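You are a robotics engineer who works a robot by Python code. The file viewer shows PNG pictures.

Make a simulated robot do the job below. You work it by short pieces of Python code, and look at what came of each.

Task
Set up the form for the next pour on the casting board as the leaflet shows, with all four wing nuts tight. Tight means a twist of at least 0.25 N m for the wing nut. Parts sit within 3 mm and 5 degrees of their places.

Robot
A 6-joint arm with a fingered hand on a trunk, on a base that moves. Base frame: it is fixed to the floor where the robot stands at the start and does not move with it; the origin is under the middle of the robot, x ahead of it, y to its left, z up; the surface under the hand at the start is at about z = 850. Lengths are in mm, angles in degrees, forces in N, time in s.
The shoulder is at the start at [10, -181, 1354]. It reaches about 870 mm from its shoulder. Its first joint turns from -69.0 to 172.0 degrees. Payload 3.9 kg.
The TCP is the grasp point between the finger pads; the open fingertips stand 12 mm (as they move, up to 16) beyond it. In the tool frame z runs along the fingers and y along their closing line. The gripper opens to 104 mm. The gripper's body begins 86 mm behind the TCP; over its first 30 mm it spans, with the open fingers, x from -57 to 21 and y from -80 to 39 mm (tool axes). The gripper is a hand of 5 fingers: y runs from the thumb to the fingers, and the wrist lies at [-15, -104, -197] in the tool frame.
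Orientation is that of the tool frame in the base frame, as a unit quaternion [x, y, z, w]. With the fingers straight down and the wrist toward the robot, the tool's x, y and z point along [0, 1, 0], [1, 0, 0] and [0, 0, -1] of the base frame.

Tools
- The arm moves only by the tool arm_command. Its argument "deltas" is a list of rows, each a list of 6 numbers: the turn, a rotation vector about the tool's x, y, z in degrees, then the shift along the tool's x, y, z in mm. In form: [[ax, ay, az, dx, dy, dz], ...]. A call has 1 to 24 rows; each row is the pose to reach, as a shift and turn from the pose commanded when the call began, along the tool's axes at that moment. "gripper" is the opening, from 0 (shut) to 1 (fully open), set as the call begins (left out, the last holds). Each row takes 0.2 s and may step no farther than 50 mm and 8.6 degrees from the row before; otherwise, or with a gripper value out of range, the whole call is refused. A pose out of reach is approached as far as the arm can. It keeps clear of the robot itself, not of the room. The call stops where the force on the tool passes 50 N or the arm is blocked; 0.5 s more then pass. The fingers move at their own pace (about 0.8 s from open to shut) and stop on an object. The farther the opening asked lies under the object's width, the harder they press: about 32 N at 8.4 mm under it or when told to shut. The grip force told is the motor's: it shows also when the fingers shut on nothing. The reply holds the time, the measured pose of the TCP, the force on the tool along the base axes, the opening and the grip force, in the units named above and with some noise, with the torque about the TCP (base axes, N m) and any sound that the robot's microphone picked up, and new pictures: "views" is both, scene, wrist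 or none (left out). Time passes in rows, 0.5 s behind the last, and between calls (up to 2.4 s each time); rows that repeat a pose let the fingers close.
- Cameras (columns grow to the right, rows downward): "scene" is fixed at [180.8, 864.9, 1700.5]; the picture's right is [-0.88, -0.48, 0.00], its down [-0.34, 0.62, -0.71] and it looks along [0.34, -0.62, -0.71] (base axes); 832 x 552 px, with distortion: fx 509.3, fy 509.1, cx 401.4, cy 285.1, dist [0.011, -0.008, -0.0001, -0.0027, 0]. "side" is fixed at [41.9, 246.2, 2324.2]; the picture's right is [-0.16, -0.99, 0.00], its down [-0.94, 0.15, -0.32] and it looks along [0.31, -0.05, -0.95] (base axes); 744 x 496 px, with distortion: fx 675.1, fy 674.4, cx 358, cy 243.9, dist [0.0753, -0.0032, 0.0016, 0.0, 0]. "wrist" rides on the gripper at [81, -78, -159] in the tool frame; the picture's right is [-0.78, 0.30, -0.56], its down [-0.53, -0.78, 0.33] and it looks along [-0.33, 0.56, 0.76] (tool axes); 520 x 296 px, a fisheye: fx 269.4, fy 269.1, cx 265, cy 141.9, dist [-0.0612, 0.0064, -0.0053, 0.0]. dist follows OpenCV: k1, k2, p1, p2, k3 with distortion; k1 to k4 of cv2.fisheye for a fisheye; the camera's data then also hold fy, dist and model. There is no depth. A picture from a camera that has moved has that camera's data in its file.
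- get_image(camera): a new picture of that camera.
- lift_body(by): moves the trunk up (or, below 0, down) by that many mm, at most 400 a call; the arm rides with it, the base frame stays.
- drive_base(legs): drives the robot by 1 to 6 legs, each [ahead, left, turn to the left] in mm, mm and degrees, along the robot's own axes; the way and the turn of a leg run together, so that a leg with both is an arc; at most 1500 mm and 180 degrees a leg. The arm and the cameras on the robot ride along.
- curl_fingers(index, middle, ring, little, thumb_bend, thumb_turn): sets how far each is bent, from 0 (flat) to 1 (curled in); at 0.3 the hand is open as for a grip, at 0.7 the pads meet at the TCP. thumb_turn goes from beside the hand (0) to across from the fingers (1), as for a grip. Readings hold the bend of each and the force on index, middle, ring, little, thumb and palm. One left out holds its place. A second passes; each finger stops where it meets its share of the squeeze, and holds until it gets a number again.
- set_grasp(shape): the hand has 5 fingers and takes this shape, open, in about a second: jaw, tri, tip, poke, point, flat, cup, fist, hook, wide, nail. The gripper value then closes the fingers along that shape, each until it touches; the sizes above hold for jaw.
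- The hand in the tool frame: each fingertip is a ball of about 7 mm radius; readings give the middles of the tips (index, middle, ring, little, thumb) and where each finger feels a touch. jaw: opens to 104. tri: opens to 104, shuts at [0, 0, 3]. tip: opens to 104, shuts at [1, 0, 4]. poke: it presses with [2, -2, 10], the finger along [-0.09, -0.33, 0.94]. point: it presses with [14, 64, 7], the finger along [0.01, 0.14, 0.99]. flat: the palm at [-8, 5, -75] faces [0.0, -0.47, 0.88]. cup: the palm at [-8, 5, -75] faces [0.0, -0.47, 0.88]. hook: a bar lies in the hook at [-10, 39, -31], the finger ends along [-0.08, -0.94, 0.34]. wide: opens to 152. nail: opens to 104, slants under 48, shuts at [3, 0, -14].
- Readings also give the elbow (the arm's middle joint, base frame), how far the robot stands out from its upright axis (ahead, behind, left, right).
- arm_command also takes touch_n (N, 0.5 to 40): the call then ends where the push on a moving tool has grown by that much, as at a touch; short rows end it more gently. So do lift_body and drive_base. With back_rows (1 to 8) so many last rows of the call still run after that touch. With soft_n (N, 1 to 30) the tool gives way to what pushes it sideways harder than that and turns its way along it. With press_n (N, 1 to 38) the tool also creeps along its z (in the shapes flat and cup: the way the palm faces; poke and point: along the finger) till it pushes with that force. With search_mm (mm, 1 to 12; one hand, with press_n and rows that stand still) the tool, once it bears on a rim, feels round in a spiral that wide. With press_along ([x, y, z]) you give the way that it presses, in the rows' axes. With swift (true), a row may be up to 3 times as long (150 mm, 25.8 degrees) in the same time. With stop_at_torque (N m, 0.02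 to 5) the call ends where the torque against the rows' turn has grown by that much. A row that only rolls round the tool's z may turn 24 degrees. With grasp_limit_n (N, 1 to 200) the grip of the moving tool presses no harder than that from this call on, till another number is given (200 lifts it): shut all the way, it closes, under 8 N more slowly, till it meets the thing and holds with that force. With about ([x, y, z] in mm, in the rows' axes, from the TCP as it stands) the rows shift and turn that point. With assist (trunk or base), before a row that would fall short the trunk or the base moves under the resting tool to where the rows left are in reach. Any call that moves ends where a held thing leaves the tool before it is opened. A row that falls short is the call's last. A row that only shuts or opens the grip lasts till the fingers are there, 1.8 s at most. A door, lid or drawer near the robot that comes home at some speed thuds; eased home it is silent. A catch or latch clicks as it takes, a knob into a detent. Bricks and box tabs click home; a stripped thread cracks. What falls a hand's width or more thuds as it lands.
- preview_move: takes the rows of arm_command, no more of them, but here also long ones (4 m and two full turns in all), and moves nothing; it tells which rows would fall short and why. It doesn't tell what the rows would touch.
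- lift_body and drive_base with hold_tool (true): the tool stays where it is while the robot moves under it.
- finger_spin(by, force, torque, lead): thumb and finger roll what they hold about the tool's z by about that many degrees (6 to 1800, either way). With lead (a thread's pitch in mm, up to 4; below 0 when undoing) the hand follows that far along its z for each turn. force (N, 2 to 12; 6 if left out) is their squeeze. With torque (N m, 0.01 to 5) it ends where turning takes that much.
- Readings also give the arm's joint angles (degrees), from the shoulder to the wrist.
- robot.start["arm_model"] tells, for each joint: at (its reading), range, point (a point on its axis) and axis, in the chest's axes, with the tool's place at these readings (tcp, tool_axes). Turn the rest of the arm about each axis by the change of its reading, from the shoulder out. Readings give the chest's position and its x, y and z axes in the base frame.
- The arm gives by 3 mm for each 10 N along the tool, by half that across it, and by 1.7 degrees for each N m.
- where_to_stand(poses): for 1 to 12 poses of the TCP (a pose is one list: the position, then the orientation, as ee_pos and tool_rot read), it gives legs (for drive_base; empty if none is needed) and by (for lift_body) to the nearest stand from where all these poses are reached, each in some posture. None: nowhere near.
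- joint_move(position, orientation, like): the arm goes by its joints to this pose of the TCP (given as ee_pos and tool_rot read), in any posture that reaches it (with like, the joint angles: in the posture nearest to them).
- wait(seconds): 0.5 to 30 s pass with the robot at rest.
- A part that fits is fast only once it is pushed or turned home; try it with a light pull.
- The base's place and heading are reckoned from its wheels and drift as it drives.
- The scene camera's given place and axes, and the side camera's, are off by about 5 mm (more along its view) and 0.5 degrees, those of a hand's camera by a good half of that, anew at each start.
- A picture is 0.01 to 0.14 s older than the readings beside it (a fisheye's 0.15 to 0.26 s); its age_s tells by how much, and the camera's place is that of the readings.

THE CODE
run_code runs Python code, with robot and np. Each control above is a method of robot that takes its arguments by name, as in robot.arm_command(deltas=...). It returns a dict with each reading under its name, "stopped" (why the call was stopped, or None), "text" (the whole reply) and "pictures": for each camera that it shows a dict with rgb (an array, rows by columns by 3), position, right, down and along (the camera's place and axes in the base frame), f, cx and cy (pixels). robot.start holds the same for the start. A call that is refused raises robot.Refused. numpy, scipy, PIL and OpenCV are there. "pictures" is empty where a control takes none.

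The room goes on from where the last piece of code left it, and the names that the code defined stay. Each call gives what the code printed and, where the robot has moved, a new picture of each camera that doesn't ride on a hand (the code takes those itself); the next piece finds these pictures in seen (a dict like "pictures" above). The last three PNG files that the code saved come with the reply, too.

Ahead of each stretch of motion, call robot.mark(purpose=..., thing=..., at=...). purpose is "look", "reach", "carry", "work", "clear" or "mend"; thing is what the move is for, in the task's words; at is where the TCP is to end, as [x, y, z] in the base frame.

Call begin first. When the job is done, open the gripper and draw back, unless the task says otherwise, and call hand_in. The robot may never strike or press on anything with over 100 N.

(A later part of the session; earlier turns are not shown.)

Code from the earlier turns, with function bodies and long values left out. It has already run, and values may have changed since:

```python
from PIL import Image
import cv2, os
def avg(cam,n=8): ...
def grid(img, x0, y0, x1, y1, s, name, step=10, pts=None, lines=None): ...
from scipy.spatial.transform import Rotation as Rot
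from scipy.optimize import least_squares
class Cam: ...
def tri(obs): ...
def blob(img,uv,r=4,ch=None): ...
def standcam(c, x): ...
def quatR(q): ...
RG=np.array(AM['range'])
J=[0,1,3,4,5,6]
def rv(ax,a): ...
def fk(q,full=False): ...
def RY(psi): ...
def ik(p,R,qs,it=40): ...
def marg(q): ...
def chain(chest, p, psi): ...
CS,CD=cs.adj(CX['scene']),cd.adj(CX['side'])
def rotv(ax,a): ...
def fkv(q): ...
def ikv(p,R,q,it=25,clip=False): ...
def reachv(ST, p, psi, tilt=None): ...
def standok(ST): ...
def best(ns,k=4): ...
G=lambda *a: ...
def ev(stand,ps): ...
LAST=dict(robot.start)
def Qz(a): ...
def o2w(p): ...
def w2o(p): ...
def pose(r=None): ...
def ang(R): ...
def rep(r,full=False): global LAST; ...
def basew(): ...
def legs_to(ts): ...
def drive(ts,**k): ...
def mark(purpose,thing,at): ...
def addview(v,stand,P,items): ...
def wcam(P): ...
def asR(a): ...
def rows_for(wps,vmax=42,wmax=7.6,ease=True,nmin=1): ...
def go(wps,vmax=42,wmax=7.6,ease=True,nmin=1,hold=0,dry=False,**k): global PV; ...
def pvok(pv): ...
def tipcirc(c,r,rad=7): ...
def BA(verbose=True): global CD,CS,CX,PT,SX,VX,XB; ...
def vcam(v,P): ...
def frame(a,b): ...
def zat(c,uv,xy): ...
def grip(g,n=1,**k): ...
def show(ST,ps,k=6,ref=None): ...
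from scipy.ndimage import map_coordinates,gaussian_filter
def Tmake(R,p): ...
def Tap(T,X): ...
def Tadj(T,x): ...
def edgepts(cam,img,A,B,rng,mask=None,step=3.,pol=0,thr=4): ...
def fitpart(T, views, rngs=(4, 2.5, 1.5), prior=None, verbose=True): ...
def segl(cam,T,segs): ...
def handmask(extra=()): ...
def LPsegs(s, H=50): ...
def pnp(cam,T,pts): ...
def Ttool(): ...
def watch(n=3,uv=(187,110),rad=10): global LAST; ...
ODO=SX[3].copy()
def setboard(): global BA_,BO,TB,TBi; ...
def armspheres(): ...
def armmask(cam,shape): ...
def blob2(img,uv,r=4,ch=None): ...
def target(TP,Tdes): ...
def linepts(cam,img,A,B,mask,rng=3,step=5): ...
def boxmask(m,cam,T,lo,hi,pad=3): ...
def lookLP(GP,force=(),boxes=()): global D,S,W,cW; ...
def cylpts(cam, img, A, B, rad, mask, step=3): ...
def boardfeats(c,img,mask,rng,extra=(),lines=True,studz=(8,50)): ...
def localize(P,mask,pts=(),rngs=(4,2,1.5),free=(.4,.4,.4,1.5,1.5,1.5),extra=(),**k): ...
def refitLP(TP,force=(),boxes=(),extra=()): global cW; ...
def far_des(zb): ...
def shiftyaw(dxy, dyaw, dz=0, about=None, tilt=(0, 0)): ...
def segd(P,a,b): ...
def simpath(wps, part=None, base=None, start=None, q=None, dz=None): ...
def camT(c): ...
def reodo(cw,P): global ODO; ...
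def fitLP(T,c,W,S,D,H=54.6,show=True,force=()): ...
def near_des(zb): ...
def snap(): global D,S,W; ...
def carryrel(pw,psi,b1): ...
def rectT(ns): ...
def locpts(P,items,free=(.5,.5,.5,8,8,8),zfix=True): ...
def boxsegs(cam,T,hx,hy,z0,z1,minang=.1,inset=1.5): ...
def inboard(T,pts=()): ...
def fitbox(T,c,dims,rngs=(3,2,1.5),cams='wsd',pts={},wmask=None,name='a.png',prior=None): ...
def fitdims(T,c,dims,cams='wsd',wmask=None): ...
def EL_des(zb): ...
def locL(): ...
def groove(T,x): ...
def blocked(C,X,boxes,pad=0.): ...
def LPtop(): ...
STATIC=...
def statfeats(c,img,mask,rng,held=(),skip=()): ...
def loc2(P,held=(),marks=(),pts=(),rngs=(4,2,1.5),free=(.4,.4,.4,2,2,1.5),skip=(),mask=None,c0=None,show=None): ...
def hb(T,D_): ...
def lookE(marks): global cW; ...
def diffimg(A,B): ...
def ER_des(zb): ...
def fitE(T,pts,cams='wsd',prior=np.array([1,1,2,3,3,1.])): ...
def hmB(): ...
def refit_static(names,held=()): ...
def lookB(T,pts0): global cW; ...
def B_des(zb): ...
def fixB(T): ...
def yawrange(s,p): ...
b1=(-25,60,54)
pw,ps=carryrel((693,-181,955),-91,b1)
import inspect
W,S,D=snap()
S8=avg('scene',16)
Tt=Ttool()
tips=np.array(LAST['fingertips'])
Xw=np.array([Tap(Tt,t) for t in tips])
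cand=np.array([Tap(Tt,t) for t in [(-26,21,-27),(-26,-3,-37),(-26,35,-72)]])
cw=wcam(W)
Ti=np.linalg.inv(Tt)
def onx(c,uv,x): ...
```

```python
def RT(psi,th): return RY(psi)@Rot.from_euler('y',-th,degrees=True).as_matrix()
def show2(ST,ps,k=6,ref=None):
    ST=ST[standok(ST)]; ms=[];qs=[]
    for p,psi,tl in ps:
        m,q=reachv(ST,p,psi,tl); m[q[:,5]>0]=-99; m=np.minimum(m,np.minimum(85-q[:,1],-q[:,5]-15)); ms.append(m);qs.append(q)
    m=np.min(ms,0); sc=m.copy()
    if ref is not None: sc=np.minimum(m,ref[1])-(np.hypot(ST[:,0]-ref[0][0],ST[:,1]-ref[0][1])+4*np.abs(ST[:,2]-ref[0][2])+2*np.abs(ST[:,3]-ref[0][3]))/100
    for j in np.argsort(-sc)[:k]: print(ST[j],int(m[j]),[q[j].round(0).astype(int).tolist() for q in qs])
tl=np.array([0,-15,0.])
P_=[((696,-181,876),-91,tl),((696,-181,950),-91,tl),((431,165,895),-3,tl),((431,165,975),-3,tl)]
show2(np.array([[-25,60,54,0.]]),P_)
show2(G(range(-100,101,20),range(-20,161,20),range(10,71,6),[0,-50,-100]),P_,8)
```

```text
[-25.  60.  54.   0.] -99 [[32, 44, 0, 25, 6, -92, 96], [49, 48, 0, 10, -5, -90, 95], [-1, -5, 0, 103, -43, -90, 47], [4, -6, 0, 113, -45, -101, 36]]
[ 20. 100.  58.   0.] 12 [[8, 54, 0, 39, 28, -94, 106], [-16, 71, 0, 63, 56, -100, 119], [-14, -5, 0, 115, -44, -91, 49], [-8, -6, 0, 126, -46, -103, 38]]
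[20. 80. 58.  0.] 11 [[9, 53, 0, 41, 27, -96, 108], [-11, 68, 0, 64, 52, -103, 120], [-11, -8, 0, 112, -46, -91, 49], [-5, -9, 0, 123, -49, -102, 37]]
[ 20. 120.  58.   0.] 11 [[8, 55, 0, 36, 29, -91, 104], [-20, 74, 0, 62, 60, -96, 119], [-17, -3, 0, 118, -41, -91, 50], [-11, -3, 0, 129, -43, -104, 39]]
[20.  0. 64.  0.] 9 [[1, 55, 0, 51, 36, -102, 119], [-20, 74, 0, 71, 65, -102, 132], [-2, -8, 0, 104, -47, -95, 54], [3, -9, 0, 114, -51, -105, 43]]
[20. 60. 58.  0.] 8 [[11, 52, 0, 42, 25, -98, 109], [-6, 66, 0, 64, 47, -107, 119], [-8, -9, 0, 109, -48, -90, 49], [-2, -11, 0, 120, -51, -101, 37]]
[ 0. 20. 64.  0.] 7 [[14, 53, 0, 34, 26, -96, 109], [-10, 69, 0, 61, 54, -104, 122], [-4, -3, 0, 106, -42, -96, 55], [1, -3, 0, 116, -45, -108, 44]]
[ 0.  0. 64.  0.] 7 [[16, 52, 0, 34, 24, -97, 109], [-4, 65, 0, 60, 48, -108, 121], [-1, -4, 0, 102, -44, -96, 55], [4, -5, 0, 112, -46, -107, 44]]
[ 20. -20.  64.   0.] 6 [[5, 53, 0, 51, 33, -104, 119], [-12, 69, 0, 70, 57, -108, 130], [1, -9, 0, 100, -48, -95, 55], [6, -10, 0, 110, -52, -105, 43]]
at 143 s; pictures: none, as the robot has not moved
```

```python
print(RG,J)
def elb(stand,q):
    _,_,pts,_=fk(q,True); Tc=Tmake(Qz(stand[2]),[stand[0],stand[1],0])@Tmake(np.eye(3),[-27,0,1353.5+stand[3]-5]); return Tap(Tc,pts)
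def show3(ST,ps,k=6,ymin=-310,cap=30):
    ST=ST[standok(ST)]; ms=[];qs=[];es=[]
    for p,psi,tl in ps:
        m,q=reachv(ST,p,psi,tl); m[q[:,5]>0]=-99; m=np.minimum(m,np.minimum(85-q[:,1],-q[:,5]-15))
        _,_,pts,_=fkv(q); h=np.radians(ST[:,2]); e=pts[:,2]+[-27,0,0]; ey=ST[:,1]+np.sin(h)*e[:,0]+np.cos(h)*e[:,1]
        m[ey<ymin]=-50; ms.append(m);qs.append(q);es.append(ey)
    m=np.min(ms,0)
    for j in np.argsort(-m)[:k]: print(ST[j],int(m[j]),[q[j].round(0).astype(int).tolist() for q in qs],[int(e[j]) for e in es])
P2=[((696,-181,876),89,tl),((696,-181,950),89,tl)]
show3(G(range(-100,101,20),range(-20,301,20),range(-40,71,8),[0,-60,-120]),P2,6)
print()
show3(G(range(-100,101,20),range(-20,301,20),range(-40,71,8),[0,-60,-120]),P2+P_[2:],6)
print()
show3(G(range(-40,101,15),range(-20,201,20),range(10,71,6),[0,-60,-120]),P_[:2],6)
```

```text
[[ -66.  170.]
 [ -23.  147.]
 [   0.    0.]
 [   2.  144.]
 [-164.  164.]
 [-115.  115.]
 [-172.  172.]] [0, 1, 3, 4, 5, 6]
[20.  0. 32.  0.] 34 [[24, 43, 0, 56, 74, -70, -91], [20, 50, 0, 71, 78, -73, -79]] [-269, -307]
[  0.   0.  32. -60.] 33 [[28, 46, 0, 60, 74, -75, -86], [27, 52, 0, 71, 77, -80, -76]] [-274, -301]
[20. 20. 32.  0.] 31 [[24, 44, 0, 54, 77, -70, -94], [19, 52, 0, 69, 81, -73, -82]] [-255, -296]
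[  0.  20.  32. -60.] 31 [[28, 47, 0, 58, 76, -76, -89], [26, 54, 0, 69, 80, -80, -79]] [-261, -290]
[  0.  40.  32. -60.] 29 [[29, 49, 0, 54, 78, -76, -92], [26, 55, 0, 66, 82, -80, -81]] [-247, -277]
[-20. -20.  32. -60.] 29 [[36, 41, 0, 51, 68, -77, -89], [35, 46, 0, 64, 70, -83, -79]] [-259, -284]

[-60.   0.  48. -60.] 8 [[24, 61, 0, 38, 91, -70, -98], [10, 72, 0, 55, 104, -68, -86], [16, -13, 0, 92, -49, -92, 39], [22, -14, 0, 99, -52, -101, 29]] [-235, -286, 25, 54]
[ -80.  -20.   48. -120.] 7 [[29, 62, 0, 43, 86, -75, -91], [25, 70, 0, 54, 92, -77, -81], [25, -12, 0, 91, -49, -98, 34], [33, -13, 0, 96, -52, -107, 26]] [-252, -283, 37, 66]
[-60. -20.  48. -60.] 7 [[21, 60, 0, 44, 91, -68, -94], [11, 71, 0, 58, 102, -66, -83], [18, -14, 0, 88, -51, -91, 40], [25, -16, 0, 95, -53, -100, 31]] [-258, -304, 19, 47]
[ -80.    0.   48. -120.] 6 [[33, 63, 0, 37, 86, -77, -95], [26, 71, 0, 51, 93, -78, -84], [23, -11, 0, 95, -48, -99, 33], [31, -11, 0, 99, -51, -108, 24]] [-228, -265, 43, 74]
[-40.   0.  48.   0.] 6 [[27, 56, 0, 28, 90, -68, -107], [4, 69, 0, 56, 107, -61, -90], [11, -14, 0, 87, -51, -84, 46], [15, -16, 0, 97, -53, -94, 36]] [-212, -290, 9, 34]
[-20.  40.  48.   0.] 6 [[12, 61, 0, 37, 103, -65, -107], [-11, 77, 0, 56, 125, -56, -98], [4, -14, 0, 96, -51, -84, 43], [8, -17, 0, 106, -53, -94, 32]] [-218, -275, 20, 49]

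[ 20. 100.  58.   0.] 13 [[8, 54, 0, 39, 28, -94, 106], [-16, 71, 0, 63, 56, -100, 119]] [-79, -150]
[ 5. 20. 64.  0.] 12 [[9, 54, 0, 40, 30, -98, 112], [-14, 71, 0, 64, 58, -103, 125]] [-112, -183]
[35. 60. 58.  0.] 11 [[2, 54, 0, 53, 33, -101, 115], [-17, 72, 0, 72, 59, -103, 127]] [-136, -193]
[20. 80. 58.  0.] 11 [[9, 53, 0, 41, 27, -96, 108], [-11, 68, 0, 64, 52, -103, 120]] [-92, -162]
[ 35. 140.  52.   0.] 11 [[14, 51, 0, 37, 20, -93, 102], [-4, 65, 0, 61, 42, -104, 112]] [-57, -128]
[ 20. 120.  58.   0.] 11 [[8, 55, 0, 36, 29, -91, 104], [-20, 74, 0, 62, 60, -96, 119]] [-62, -137]
at 143 s; pictures: none, as the robot has not moved
```

```python
def rel(p,R,b1):
    b0=basew(); Q=Qz(b0[2]-b1[2]); return Q@(np.array(p,float)-[b1[0],b1[1],0])+[b0[0],b0[1],0],Q@asR(R)
def pvpath(wps):
    p0,Ra=pose(); rows=[]; last=np.zeros(3)
    for p,R in wps:
        v=np.degrees(Rot.from_matrix(Ra.T@asR(R)).as_rotvec()); n=np.linalg.norm(v)
        if n>1e-6 and np.linalg.norm(v*(1-360/n)-last)<np.linalg.norm(v-last): v=v*(1-360/n)
        last=v; rows.append([float(x) for x in np.r_[v,Ra.T@(np.array(p,float)-p0)]])
    return robot.preview_move(deltas=rows)['text']
for st in [(20,100,58),(10,80,56),(5,60,56),(0,20,62),(10,110,52)]:
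    path=[((696,-181,935),RT(-91,15)),((696,-181,876),RT(-91,15)),((690,-181,915),RT(-91,15)),((610,-175,950),RT(-88,15)),((500,-100,990),RT(-60,15)),((445,40,990),RT(-25,15)),((431,165,985),RT(-3,15)),((431,165,895),RT(-3,15))]
    print(st,standok(np.array([list(st)+[0]],float)),[x.round(0) for x in [rel(*path[0],st)[0],ang(rel(*path[0],st)[1])]])
    print(pvpath([((505,20,985),RT(-55,5)),((500,-110,975),RT(-92,10))]+[rel(p,R,st) for p,R in path]))
    simpath(path[1:],base=np.array(st,float),start=path[0],q=[0,60,0,50,40,-98,110],dz=0) if st==(10,80,56) else None
```

```text
(20, 100, 58) [ True] [array([ 364., -237.,  935.]), array([-119.,    7.,   13.])]
would fall short: row 6, 7, 8, 9, 10 (row 6: the arm can't take that pose from this posture; short by 57.0 mm and 2.0 degrees; another posture of the arm reaches the last pose; with assist the robot looks for a place from which the rows are in reach)
fingertips at the last pose, as now bent (base frame): [[358.0, 175.0, 888.0], [348.0, 160.0, 891.0], [293.0, 194.0, 951.0], [286.0, 186.0, 958.0], [254.0, 230.0, 891.0]]
(10, 80, 56) [ True] [array([ 402., -207.,  935.]), array([-117.,    7.,   13.])]
would fall short: row 6, 7, 8, 9, 10 (row 6: the arm can't take that pose from this posture; short by 30.0 mm and 1.0 degrees; another posture of the arm reaches the last pose; with assist the robot looks for a place from which the rows are in reach)
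fingertips at the last pose, as now bent (base frame): [[381.0, 204.0, 888.0], [373.0, 189.0, 891.0], [316.0, 221.0, 951.0], [309.0, 213.0, 958.0], [276.0, 255.0, 891.0]]
[ 696. -181.  906.] -91 True [15, 53, 0, 41, 22, -99, 105] m 16 elbow [ 429.  -90. 1167.] part-link -1
[ 696. -181.  876.] -91 True [27, 48, 0, 22, 12, -89, 101] m 20 elbow [ 440.  -44. 1169.] part-link -1
[ 693. -181.  896.] -91 True [16, 52, 0, 39, 21, -98, 105] m 17 elbow [ 427.  -87. 1163.] part-link -1
[ 690. -181.  915.] -91 True [9, 56, 0, 49, 28, -103, 108] m 12 elbow [ 423. -114. 1171.] part-link -1
[ 650. -178.  932.] -90 True [-22, 72, 0, 77, 59, -100, 129] m 15 elbow [ 418. -195. 1243.] part-link -1
[ 610. -175.  950.] -88 False [-48, 94, 0, 94, 85, -82, 148] m 18 elbow [ 458. -164. 1344.] part-link -1
[ 555. -138.  970.] -75 False [-51, 98, 0, 117, 79, -84, 161] m 11 elbow [ 465. -149. 1357.] part-link -1
[ 500. -100.  990.] -61 False [-36, 73, 0, 134, 61, -115, 157] m 0 elbow [ 406. -216. 1253.] part-link -1
[472. -30. 990.] -43 False [-33, 59, 0, 139, 34, -115, 131] m 0 elbow [ 361. -225. 1191.] part-link -1
[445.  40. 990.] -26 False [-15, 19, 0, 133, -25, -115, 66] m 0 elbow [ 223. -113. 1040.] part-link -1
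[438. 102. 988.] -14 True [-7, 3, 0, 127, -41, -113, 46] m 2 elbow [ 171.  -29. 1018.] part-link -1
[431. 165. 985.] -3 True [-2, -9, 0, 122, -49, -102, 34] m 13 elbow [ 130.   34. 1022.] part-link -1
[431. 165. 940.] -3 True [-6, -9, 0, 117, -47, -96, 41] m 14 elbow [ 121.   12. 1021.] part-link -1
[431. 165. 895.] -3 True [-9, -8, 0, 110, -46, -90, 47] m 15 elbow [ 116.   -3. 1021.] part-link -1
(5, 60, 56) [ True] [array([ 415., -192.,  935.]), array([-117.,    7.,   13.])]
would fall short: row 6, 7, 8, 9, 10 (row 6: the arm can't take that pose from this posture; short by 17.0 mm and 1.0 degrees; another posture of the arm reaches the last pose; with assist the robot looks for a place from which the rows are in reach)
fingertips at the last pose, as now bent (base frame): [[395.0, 220.0, 888.0], [386.0, 205.0, 891.0], [329.0, 236.0, 951.0], [322.0, 228.0, 958.0], [289.0, 271.0, 891.0]]
(0, 20, 62) [ True] [array([ 383., -211.,  935.]), array([-123.,    8.,   13.])]
would fall short: row 6, 7, 8, 9, 10 (row 6: the arm can't take that pose from this posture; short by 37.0 mm and 1.0 degrees; another posture of the arm reaches the last pose; with assist the robot looks for a place from which the rows are in reach)
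fingertips at the last pose, as now bent (base frame): [[405.0, 201.0, 888.0], [395.0, 187.0, 891.0], [342.0, 224.0, 951.0], [334.0, 217.0, 958.0], [306.0, 263.0, 891.0]]
(10, 110, 52) [ True] [array([ 427., -199.,  935.]), array([-113.,    6.,   14.])]
would fall short: row 4, 6, 7, 8, 9, 10 (row 4: the arm is stretched; short by 8.0 mm and 0.0 degrees; another posture of the arm reaches the last pose; with assist the robot looks for a place from which the rows are in reach)
fingertips at the last pose, as now bent (base frame): [[378.0, 210.0, 888.0], [370.0, 194.0, 891.0], [312.0, 221.0, 951.0], [305.0, 213.0, 958.0], [269.0, 253.0, 891.0]]
at 143 s; pictures: scene, side
```

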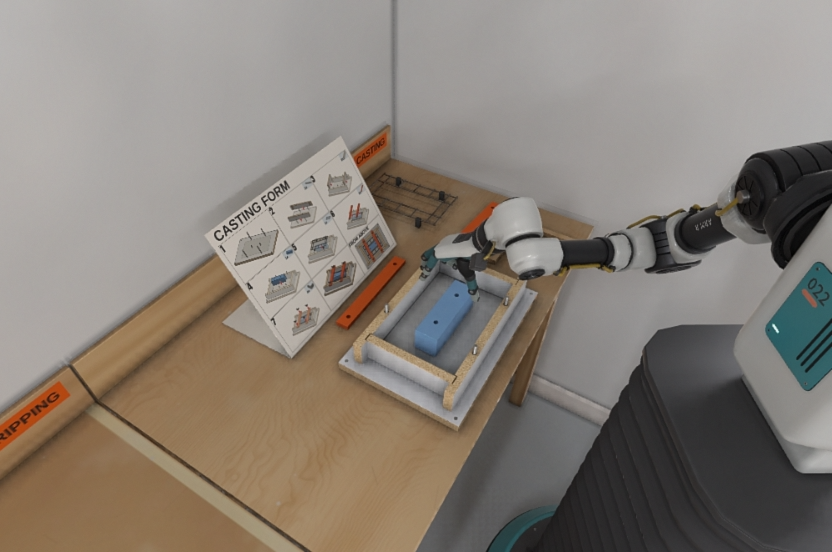

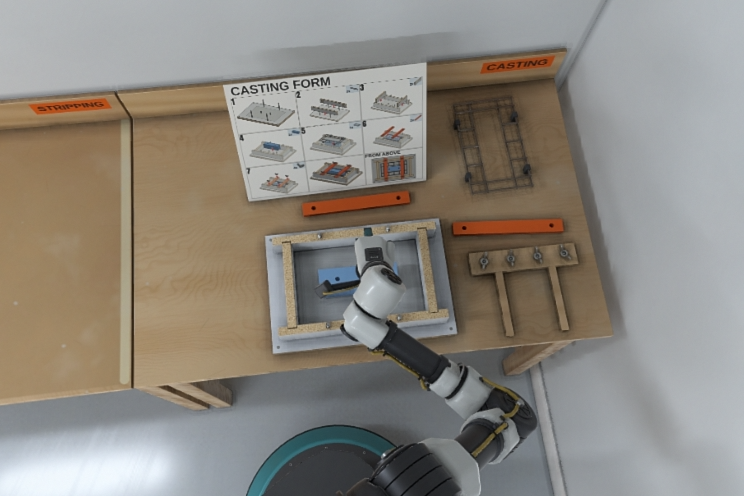

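```python
# room corner: vertical line seen by both cameras
def horiz(c,uvs): 
    return [(c.C[:2],c.ray(uv)[:2]) for uv in uvs]
A=[];B=[]
for o,d in horiz(CS,[(394,10),(393.5,140)])+horiz(CD,[(603,5),(565,68)]):
    n=np.array([-d[1],d[0]])/np.linalg.norm(d); A.append(n);B.append(n@o)
print('corner',np.linalg.lstsq(np.array(A),np.array(B),rcond=None)[0])
print('floor line side',[CD.onz(uv,0).round(0) for uv in [(528,370),(545,470)]],'scene',[CS.onz(uv,0).round(0) for uv in [(530,389),(606,424)]])
print('table right',[CD.onz(uv,846.5).round(0) for uv in [(612,334),(554,80)]])
P2=[((696,-181,876),89,tl),((690,-181,930),89,tl)]
show3(G(range(-60,61,20),range(-20,141,20),range(24,53,4),[0]),P2,8,ymin=-265)
```

```text
corner [ 882.94 -403.29]
floor line side [array([ 272., -369.,    0.]), array([ -45., -343.,    0.])] scene [array([ 257., -382.,    0.]), array([ -41., -371.,    0.])]
table right [array([ 236., -342.,  846.]), array([ 875., -378.,  846.])]
[20.  0. 24.  0.] 21 [[39, 31, 0, 44, 62, -74, -98], [33, 35, 0, 62, 64, -80, -87]] [-233, -262]
[20. 40. 28.  0.] 21 [[34, 40, 0, 44, 71, -74, -101], [26, 45, 0, 62, 75, -77, -88]] [-221, -260]
[20. 20. 24.  0.] 17 [[40, 33, 0, 40, 63, -75, -102], [33, 37, 0, 60, 66, -80, -89]] [-220, -252]
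[20. 80. 32.  0.] 16 [[30, 48, 0, 39, 80, -74, -106], [18, 55, 0, 59, 88, -73, -93]] [-199, -249]
[20. 60. 28.  0.] 15 [[37, 41, 0, 38, 71, -75, -105], [27, 47, 0, 59, 77, -77, -91]] [-203, -246]
[ 20. 100.  36.   0.] 14 [[24, 54, 0, 37, 89, -72, -109], [8, 64, 0, 58, 101, -68, -96]] [-190, -247]
[ 20. 100.  40.   0.] 13 [[13, 59, 0, 42, 100, -68, -108], [-5, 71, 0, 59, 116, -61, -100]] [-204, -256]
[ 0. 80. 44.  0.] 12 [[14, 60, 0, 36, 101, -68, -110], [-8, 73, 0, 56, 120, -59, -101]] [-198, -256]
at 143 s; pictures: none, as the robot has not moved
```

```python
st=(15,30,30)
path=[((660,-175,960),RT(89,15)),((696,-181,915),RT(89,15)),((696,-181,876),RT(89,15)),((690,-178,920),RT(85,15)),((630,-140,965),RT(50,15)),((560,-105,985),RT(-3,15))]
print(standok(np.array([list(st)+[0]],float)),[x.round(0) for x in [rel(*path[0],st)[0],ang(rel(*path[0],st)[1])]])
print(pvpath([rel(p,R,st) for p,R in path]))
simpath(path[1:],base=np.array(st,float),start=path[0],q=[20,50,0,70,75,-75,-80],dz=0)
print('approach'); simpath([rel(*path[0],st)])
```

```text
[ True] [array([550., 120., 960.]), array([ 88.,  -1., -15.])]
every row is in reach
fingertips at the last pose, as now bent (base frame): [[515.0, 202.0, 977.0], [513.0, 184.0, 981.0], [449.0, 188.0, 1040.0], [446.0, 177.0, 1047.0], [397.0, 201.0, 981.0]]
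[ 678. -178.  938.] 89 True [19, 50, 0, 70, 80, -73, -83] m 42 elbow [ 324. -288. 1158.] part-link -1
[ 696. -181.  915.] 89 True [27, 45, 0, 57, 75, -75, -91] m 40 elbow [ 346. -255. 1156.] part-link -1
[ 696. -181.  896.] 89 True [29, 43, 0, 52, 74, -74, -95] m 41 elbow [ 350. -244. 1154.] part-link -1
[ 696. -181.  876.] 89 True [31, 41, 0, 46, 73, -73, -99] m 42 elbow [ 357. -231. 1155.] part-link -1
[ 693. -180.  898.] 87 True [26, 44, 0, 57, 75, -72, -90] m 43 elbow [ 341. -253. 1149.] part-link -1
[ 690. -178.  920.] 85 True [21, 47, 0, 65, 76, -71, -83] m 44 elbow [ 330. -272. 1151.] part-link -1
[ 660. -159.  942.] 68 True [4, 52, 0, 90, 66, -57, -46] m 54 elbow [ 281. -323. 1149.] part-link -1
[ 630. -140.  965.] 51 True [-5, 52, 0, 106, 43, -56, -11] m 38 elbow [ 254. -337. 1143.] part-link -1
[ 595. -122.  975.] 24 True [-3, 36, 0, 114, 13, -75, 16] m 30 elbow [ 225. -281. 1083.] part-link -1
[ 560. -105.  985.] -3 True [4, 17, 0, 114, -14, -94, 27] m 21 elbow [ 208. -179. 1038.] part-link -1
approach
[493. 145. 967.] 42 True [-20, 66, 0, 110, 46, -40, 12] m 34 elbow [ 135.  -86. 1213.] part-link -1
[550. 120. 960.] 88 True [12, 55, 0, 80, 84, -70, -76] m 45 elbow [ 196.  -18. 1172.] part-link -1
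at 143 s; pictures: scene, side
```

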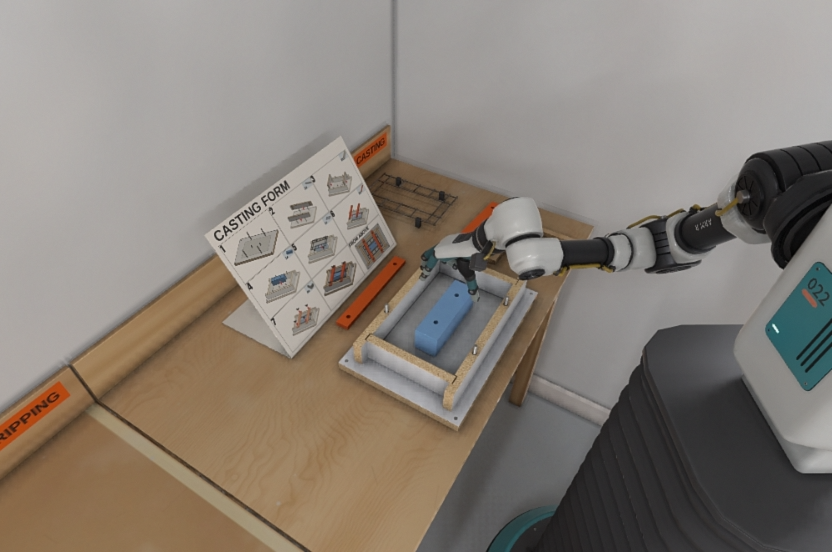

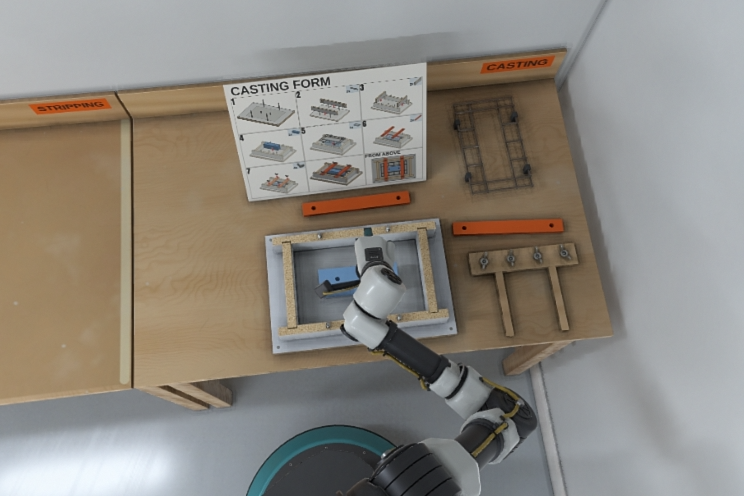

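```python
P2=[((696,-181,876),89,tl),((694,-175,915),89,tl),((690,-115,982),89,tl)]
show3(G(range(-40,61,10),range(-20,141,10),range(20,53,2),[0]),P2,8,ymin=-262)
```

```text
[20. 20. 28.  0.] 25 [[32, 38, 0, 48, 70, -73, -97], [28, 41, 0, 60, 71, -76, -88], [27, 40, 0, 77, 67, -81, -72]] [-237, -258, -252]
[30. 20. 24.  0.] 25 [[35, 34, 0, 48, 65, -75, -98], [31, 36, 0, 60, 66, -78, -89], [31, 34, 0, 77, 62, -85, -74]] [-232, -250, -238]
[20.  0. 26.  0.] 25 [[35, 34, 0, 48, 65, -74, -96], [31, 36, 0, 60, 66, -77, -88], [31, 34, 0, 76, 61, -84, -73]] [-242, -259, -246]
[30. 40. 26.  0.] 25 [[33, 38, 0, 48, 70, -75, -99], [28, 41, 0, 60, 71, -77, -90], [27, 40, 0, 78, 68, -82, -74]] [-227, -248, -244]
[30.  0. 22.  0.] 25 [[38, 29, 0, 47, 60, -75, -97], [34, 31, 0, 59, 61, -79, -88], [34, 28, 0, 75, 56, -86, -75]] [-237, -251, -232]
[20. 40. 30.  0.] 25 [[29, 43, 0, 47, 75, -73, -99], [24, 46, 0, 60, 77, -74, -90], [23, 47, 0, 78, 73, -78, -73]] [-230, -255, -259]
[30. 70. 30.  0.] 25 [[27, 46, 0, 47, 79, -73, -101], [21, 50, 0, 60, 82, -74, -92], [18, 52, 0, 79, 80, -75, -74]] [-219, -247, -259]
[ 20. -20.  24.   0.] 24 [[38, 30, 0, 47, 60, -74, -96], [34, 31, 0, 59, 61, -78, -87], [35, 28, 0, 74, 55, -85, -74]] [-245, -260, -240]
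at 143 s; pictures: none, as the robot has not moved
```

```python
st=(20,40,28)
mark('reach','wire cage',(696,-181,877))
p1,R1=rel((660,-135,972),RT(89,15),st); print(p1,ang(R1))
go([((470,170,985),RT(25,5)),(p1,R1)],gripper=88/104)
drive([st]); robot.wait(seconds=.5); snap()
Image.fromarray(W['rgb']).resize((1560,888),Image.BICUBIC).save('w.png')
```

```text
[552.05 172.91 972.  ] [ 89.97  -0.01 -15.  ]
t 146.1 stop None p [551.2 174.5 970.4] ypr [ 89.92  -0.07 -14.82] F [-0.2, 0.7, -0.5] M [0.0, 0.0, 0.0] gap 86.3 gf 0.0 q [16, 48, 0, 84, 75, -75, -71]
t 149.1 stop None p [ 658.5 -130.9  968.9] ypr [ 89.04  -0.41 -14.59] F [0.0, -0.1, 0.4] M [0.0, -0.02, 0.01] gap 86.3 gf 0.0 q [16, 48, 0, 84, 75, -75, -70]
legs [[-44.3, -314.0, -1.0]] base [19.38 43.52 28.27]
at 150 s; pictures: scene, side, w.png
```

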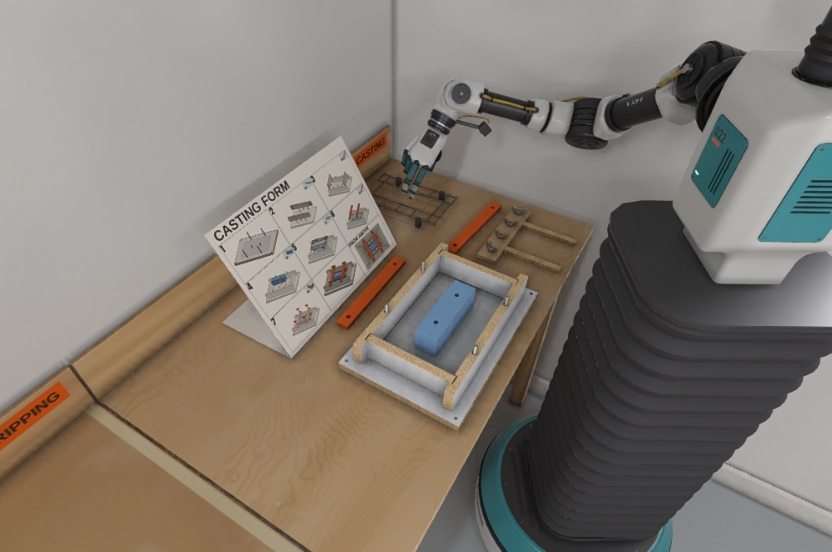

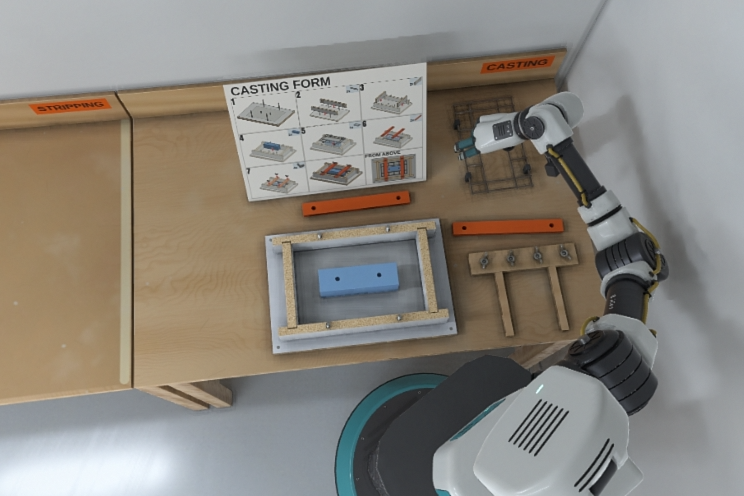

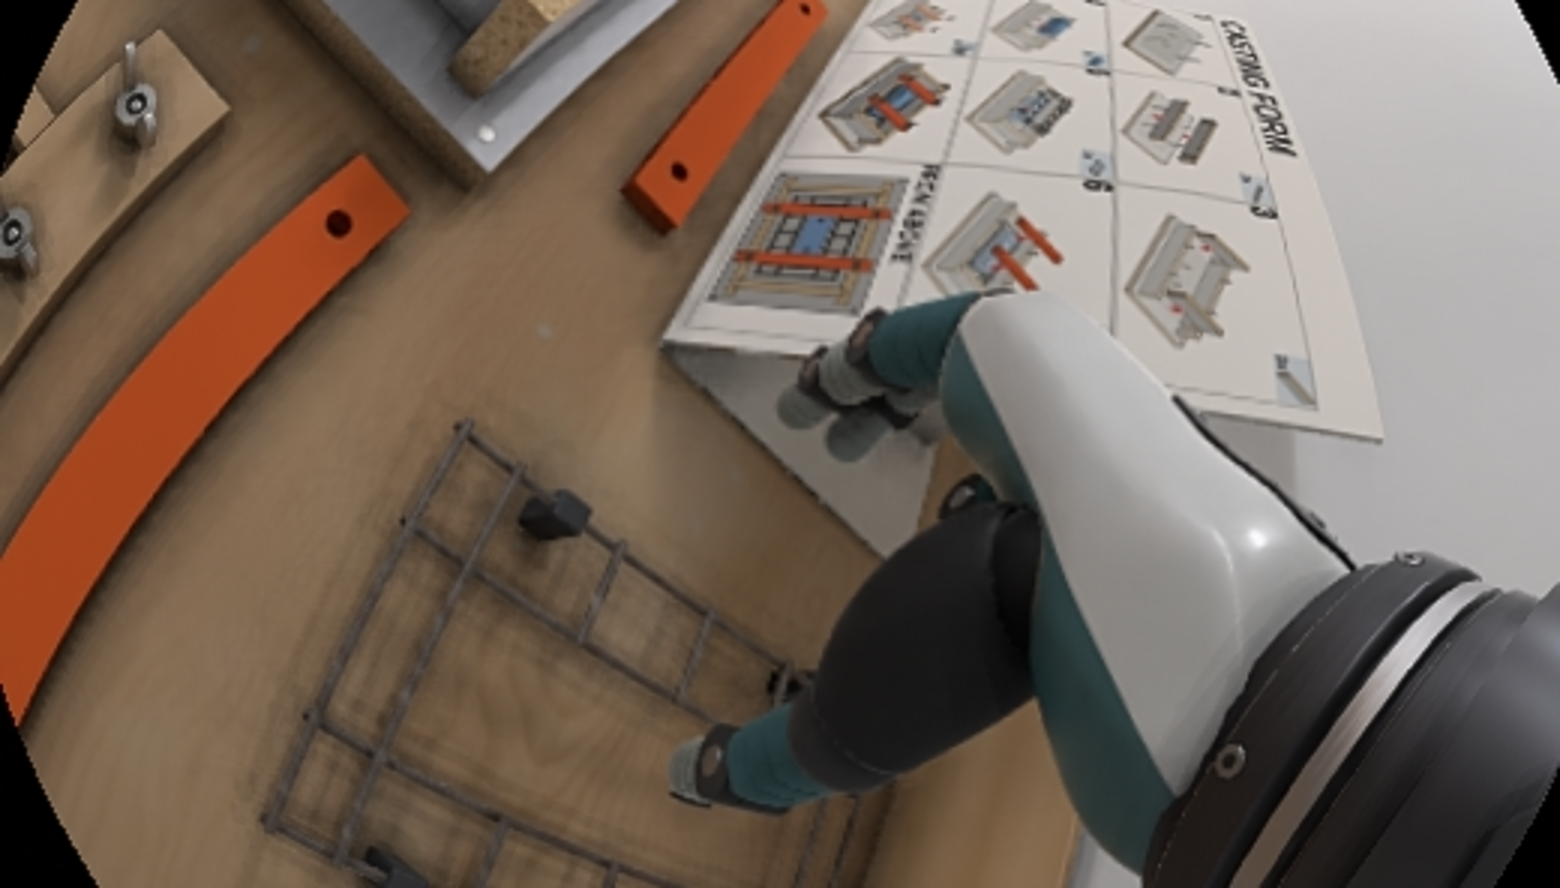

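```python
print('housing', [CD.onz((584,106),z).round(0) for z in (1130,1160,1190)], 'elbow',[CD.onz((668,268),z).round(0) for z in (1150,1170)], o2w(LAST['elbow']))
print(PT.keys())
cW=locpts(W,[('b2L',(112.5,74),7),('b1R',(226,57),5),('b1L',(268,2.5),0)])
print(pose()[0],ang(pose()[1]))
for nm,uv in dict(c1=(155,143),c2=(137.5,173.5),c3=(105.5,238),c4=(90,274),d1=(173.5,157),d2=(156,190),d3=(127,252.5),d4=(114,286),e1=(207,183),e2=(194,213),f1=(236,205),f2=(227,231),e3=(167,274),f3=(204,290)).items():
    print(nm,cW.onz(uv,873).round(1))
grid(W['rgb'],70,125,300,296,6,'a.png')
```

```text
housing [array([ 647., -301., 1130.]), array([ 632., -287., 1160.]), array([ 617., -274., 1190.])] elbow [array([ 296., -351., 1150.]), array([ 291., -341., 1170.])] [ 306.39 -288.45 1149.  ]
dict_keys(['Ba', 'Bb', 'Bc', 'Bd', 'Bf', 'Bn', 'E1a', 'E1b', 'E1c', 'E1d', 'E2a', 'E2b', 'E2c', 'E2d', 'L1f', 'L1n', 'L2f', 'L2n', 'b1L', 'b1R', 'b2L', 'b2R', 'bdFL', 'bdFR', 'bdNL', 'bdNR', 'cFR', 'cNL', 'cNR', 'n1', 'n2', 'n3', 'n4', 'pL', 'pR', 'rFL', 'rFR', 'rNL', 'sFL', 'sFLb', 'sFR', 'sFRb', 'sNL', 'sNLb', 'sNR', 'sNRb', 'scFL', 'scFR', 'scNL', 'scNR', 'Bf2', 'Bn2'])
[ 0.7  -2.36  0.08  0.06  0.08  0.04 -0.17  0.05  0.15] [array([0.02, 0.01]), array([-0.03, -0.02]), array([-0.04,  0.24])]
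ODO [-5.74 -7.52 -0.35] dz -0.43
[ 659.6  -133.13  968.9 ] [ 89.13  -0.39 -14.59]
c1 [ 601.6 -109.4  873. ]
c2 [ 601.  -144.8  873. ]
c3 [ 599.9 -212.5  873. ]
c4 [ 598.7 -250.4  873. ]
d1 [ 625.6 -109.1  873. ]
d2 [ 624.7 -147.7  873. ]
d3 [ 623.6 -214.6  873. ]
d4 [ 623.5 -250.5  873. ]
e1 [ 672.6 -110.3  873. ]
e2 [ 672.3 -146.5  873. ]
f1 [ 718.9 -112.4  873. ]
f2 [ 719.6 -145.3  873. ]
e3 [ 669.5 -216.9  873. ]
f3 [ 717.5 -218.6  873. ]
at 150 s; pictures: a.png
```

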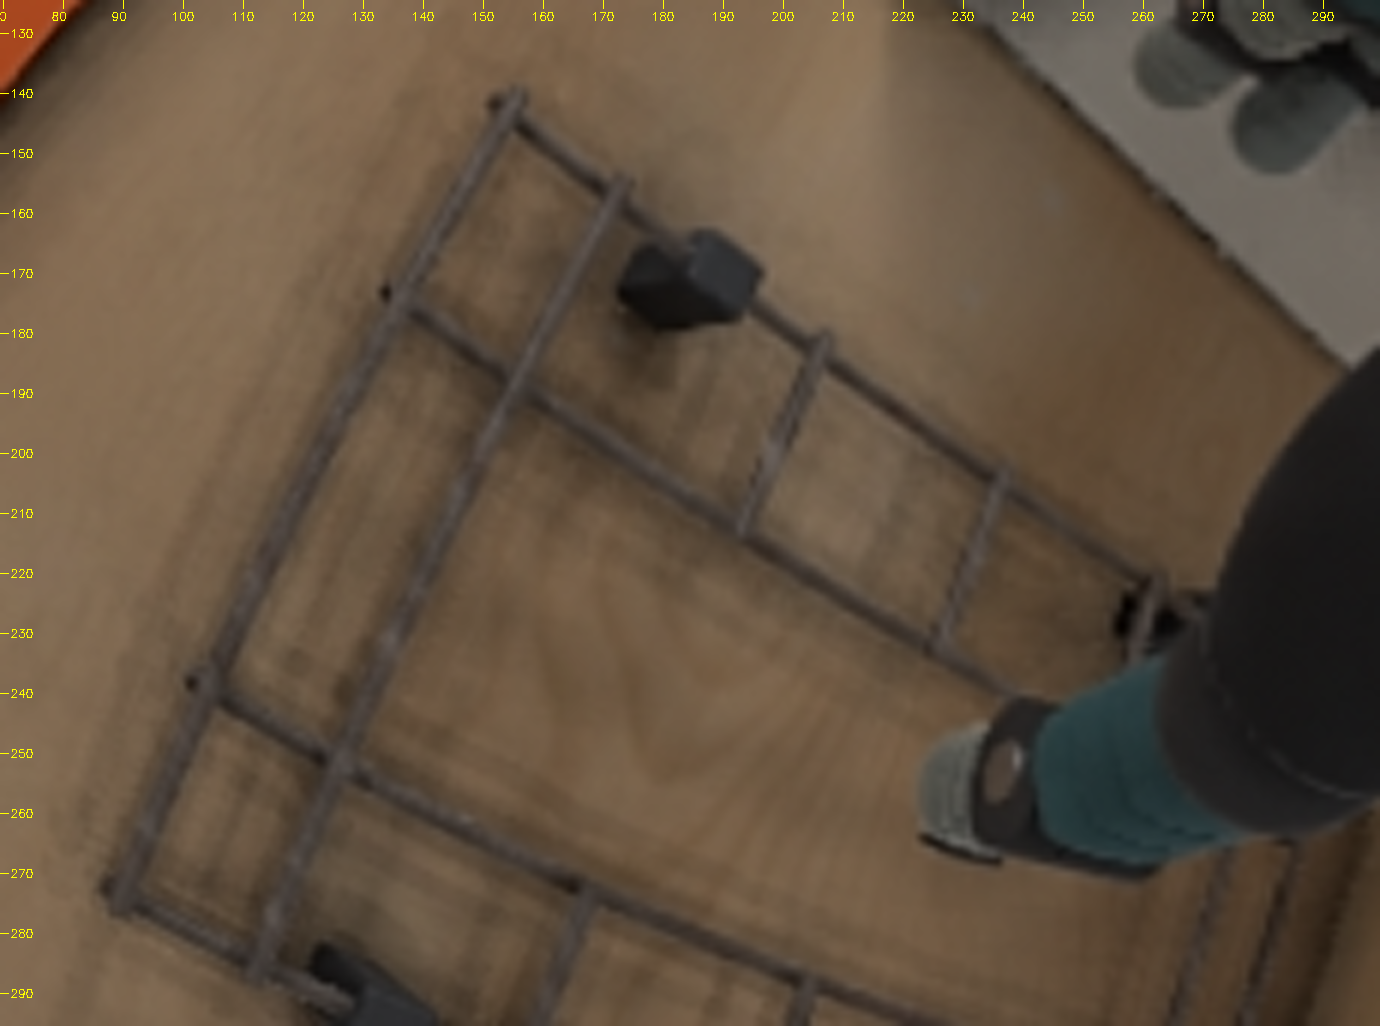

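```python
def cagesegs(g):
    x1,x2,x3,yi,yo,dz=g; s=[]
    for y in (-yo,-yi,yi,yo):
        for a,b in [(-x3,-x2),(-x2,-x1),(-x1,0),(0,x1),(x1,x2),(x2,x3)]:
            if abs(y)==yo and abs(a+b)>x1*2 and abs(a+b)<x2*2: continue
            s.append(((a+4,y,0),(b-4,y,0)))
    for x in (-x3,-x2,-x1,0,x1,x2,x3):
        for a,b in [(-yo,-yi),(yi,yo)]+([(-yi,0),(0,yi)] if abs(x)>x1 else []): s.append(((x,a+5,dz),(x,b-5,dz)))
    return np.array(s,float)
def ridge(c,img,T,g,rng,mask=None,occl=None,thr=4):
    gi=cv2.GaussianBlur(img.astype(np.float32),(0,0),.5); out=[]; Hh,Ww=gi.shape[:2]
    for i,(a,b) in enumerate(cagesegs(g)):
        X=Tap(T,a+(b-a)*np.linspace(0,1,9)[:,None]); 
        if ((X-c.C)@c.R[2]).min()<20: continue
        U=c.proj(X)
        if U.min()<3 or U[:,0].max()>Ww-4 or U[:,1].max()>Hh-4: continue
        if mask is not None and mask[U[:,1].round().astype(int),U[:,0].round().astype(int)].any(): continue
        if occl is not None and occl(c,X): continue
        d=U[-1]-U[0]; n=np.array([-d[1],d[0]])/np.linalg.norm(d); w=max(c.f*1.5/np.linalg.norm(X[4]-c.C),.6)
        t=np.arange(-rng-2.5*w-2,rng+2.5*w+2.01,.125); P=U[:,None]+t[None,:,None]*n
        pr=np.stack([map_coordinates(gi[...,k],[P[...,1],P[...,0]],order=1,mode='nearest').mean(0) for k in range(3)],1)
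        best=[]
        for s in t[np.abs(t)<=rng]:
            cen=pr[np.abs(t-s)<=w*.8].mean(0); l=pr[(t-s<-w-.7)&(t-s>-w-2.2)].mean(0); r=pr[(t-s>w+.7)&(t-s<w+2.2)].mean(0)
            dl,dr=cen-l,cen-r; best.append((np.sqrt(max(dl@dr,0)/3),s))
        best=np.array(best); j=best[:,0].argmax()
        if best[j,0]>thr and 0<j<len(best)-1: out.append((c,i,U[4]+best[j,1]*n,n,best[j,0]))
    return out
def fitcage(T,g,views,rngs=(3,1.5),freeg=False,prior=(3,3,5,8,8,8),occl=None):
    T0=T.copy(); g0=np.array(g,float); g=g0.copy()
    for rng in rngs:
        E=[]
        for c,img,mask,sc in views: E+=ridge(c,img,T,g,rng*sc,mask,occl)
        def f(x):
            Tt=T0@Tmake(Rot.from_rotvec(np.radians(x[:3])).as_matrix(),x[3:6]); M=cagesegs(g0+x[6:]).mean(1)
            return np.r_[x[:6]/np.array(prior),x[6:]/(np.array([1,1,1,1,1,.5]) if freeg else 1e-3),[(c.proj(Tap(Tt,M[i]))-u)@n/.25 for c,i,u,n,s in E]]
        s=least_squares(f,np.zeros(12),loss='cauchy',f_scale=1.5); x=s.x; T=T0@Tmake(Rot.from_rotvec(np.radians(x[:3])).as_matrix(),x[3:6]); g=g0+x[6:]
    print('n',[sum(e[0] is v[0] for e in E) for v in views],'med',np.median(np.abs(s.fun[12:])).round(2),'pos',T[:3,3].round(1),'ypr',Rot.from_matrix(T[:3,:3]).as_euler('ZYX',degrees=True).round(2),'g',g.round(1))
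    return T,g,E
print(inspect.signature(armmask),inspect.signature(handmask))
GC=[47.5,95,118,35,70,3]
TC=Tmake(Qz(-1),[718,-181.5,871])
TC,GC2,E=fitcage(TC,GC,[(cW,W['rgb'],handmask(),1.5),(CS,S['rgb'],armmask(CS),.6),(CD,D['rgb'],armmask(CD),.6)],freeg=True,prior=(.2,.2,3,5,5,5))
grid(W['rgb'],70,125,300,296,6,'a.png',lines=[cW.proj(Tap(TC,s)) for s in cagesegs(GC2)])
```

```text
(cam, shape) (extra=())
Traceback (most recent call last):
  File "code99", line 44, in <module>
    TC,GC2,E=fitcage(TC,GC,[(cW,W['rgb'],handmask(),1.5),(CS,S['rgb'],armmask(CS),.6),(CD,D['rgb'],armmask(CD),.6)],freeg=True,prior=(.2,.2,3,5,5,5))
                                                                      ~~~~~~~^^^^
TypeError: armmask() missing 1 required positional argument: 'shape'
at 150 s; pictures: none, as the robot has not moved
```

```python
TC=Tmake(Qz(-1),[718,-181.5,871])
TC,GC2,E=fitcage(TC,GC,[(cW,W['rgb'],handmask(),1.5),(CS,S['rgb'],armmask(CS,S['rgb'].shape[:2]),.6),(CD,D['rgb'],armmask(CD,D['rgb'].shape[:2]),.6)],freeg=True,prior=(.2,.2,3,5,5,5))
grid(W['rgb'],70,125,300,296,6,'a.png',lines=[cW.proj(Tap(TC,s)) for s in cagesegs(GC2)])
```

```text
n [19, 26, 16] med 0.52 pos [ 717.2 -182.3  869.7] ypr [-0.92 -0.04  0.61] g [ 47.4  94.7 116.9  34.2  70.8   3.5]
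at 150 s; pictures: a.png
```

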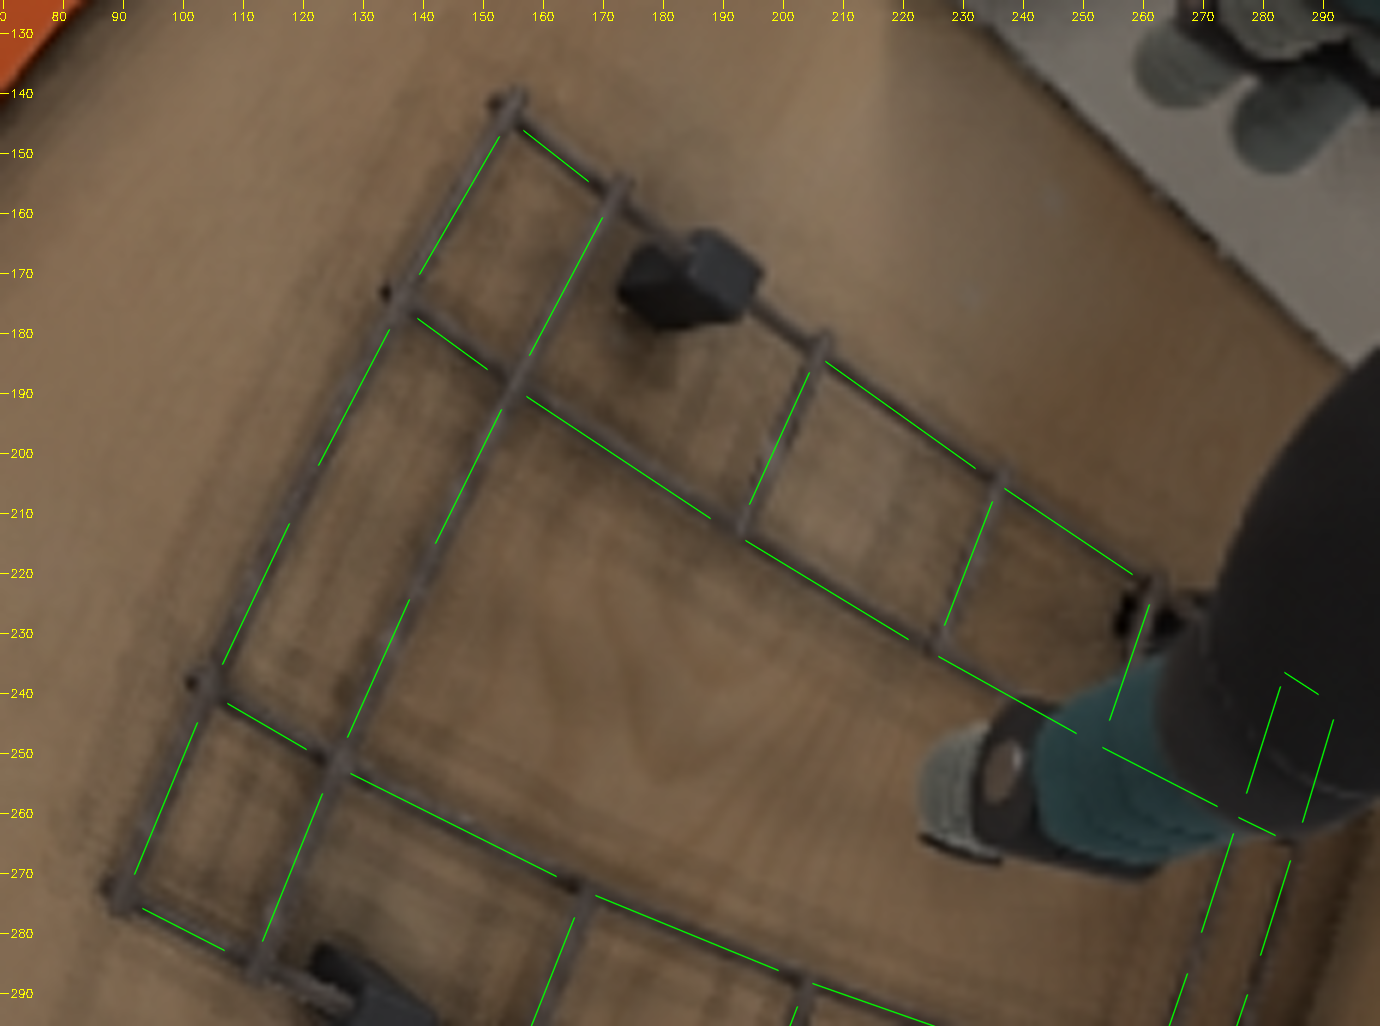

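```python
wp=[((684,-150,942),RT(89,15)),((694,-181.3,901),RT(89.3,15))]
simpath(wp)
go(wp,vmax=30,hold=2,touch_n=None) if False else go(wp,vmax=30,hold=2)
print(LAST['fingertips'],o2w(LAST['elbow'])); snap()
cW=wcam(W)
T1,_,E=fitcage(TC,GC2,[(cW,W['rgb'],handmask(),2.5)],prior=(.3,.3,2,3,3,1))
Tt=Ttool(); print('tips in cage frame',Tap(np.linalg.inv(T1)@Tt,np.array(LAST['fingertips'])).round(1))
grid(W['rgb'],0,0,520,296,3,'a.png',step=20,lines=[cW.proj(Tap(T1,s[0]+(s[1]-s[0])*np.linspace(0,1,5)[:,None])) for s in cagesegs(GC2)])
```

```text
[ 672. -142.  955.] 89 True [19, 47, 0, 77, 75, -75, -76] m 40 elbow [ 319. -276. 1147.] part-link -1
[ 684. -150.  942.] 89 True [23, 45, 0, 70, 74, -76, -81] m 39 elbow [ 329. -262. 1147.] part-link -1
[ 689. -166.  922.] 89 True [25, 44, 0, 63, 74, -76, -87] m 39 elbow [ 337. -253. 1149.] part-link -1
[ 694. -181.  901.] 89 True [29, 43, 0, 53, 74, -75, -95] m 40 elbow [ 348. -241. 1154.] part-link -1
t 151.8 stop None p [ 692.9 -185.1  904.2] ypr [ 88.98  -0.18 -15.06] F [0.6, 0.2, -0.5] M [0.01, -0.02, 0.01] gap 86.3 gf 0.1 q [28, 43, 0, 56, 73, -75, -93]
[[9.1, 50.9, 4.1], [-9.0, 51.9, 3.8], [-24.9, -6.5, -55.0], [-36.8, -9.1, -61.8], [-0.4, -51.7, 3.1]] [ 343.9  -248.42 1151.4 ]
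n [23] med 1.23 pos [ 717.4 -183.6  870.2] ypr [-0.9  -0.04  0.53] g [ 47.4  94.7 116.9  34.2  70.8   3.5]
tips in cage frame [[-32.1  49.3  27.4]
 [-14.7  50.3  32.3]
 [-14.7  -7.7  93.7]
 [ -5.  -10.2 103.4]
 [-23.4 -53.3  31.6]]
at 152 s; pictures: scene, side, a.png
```

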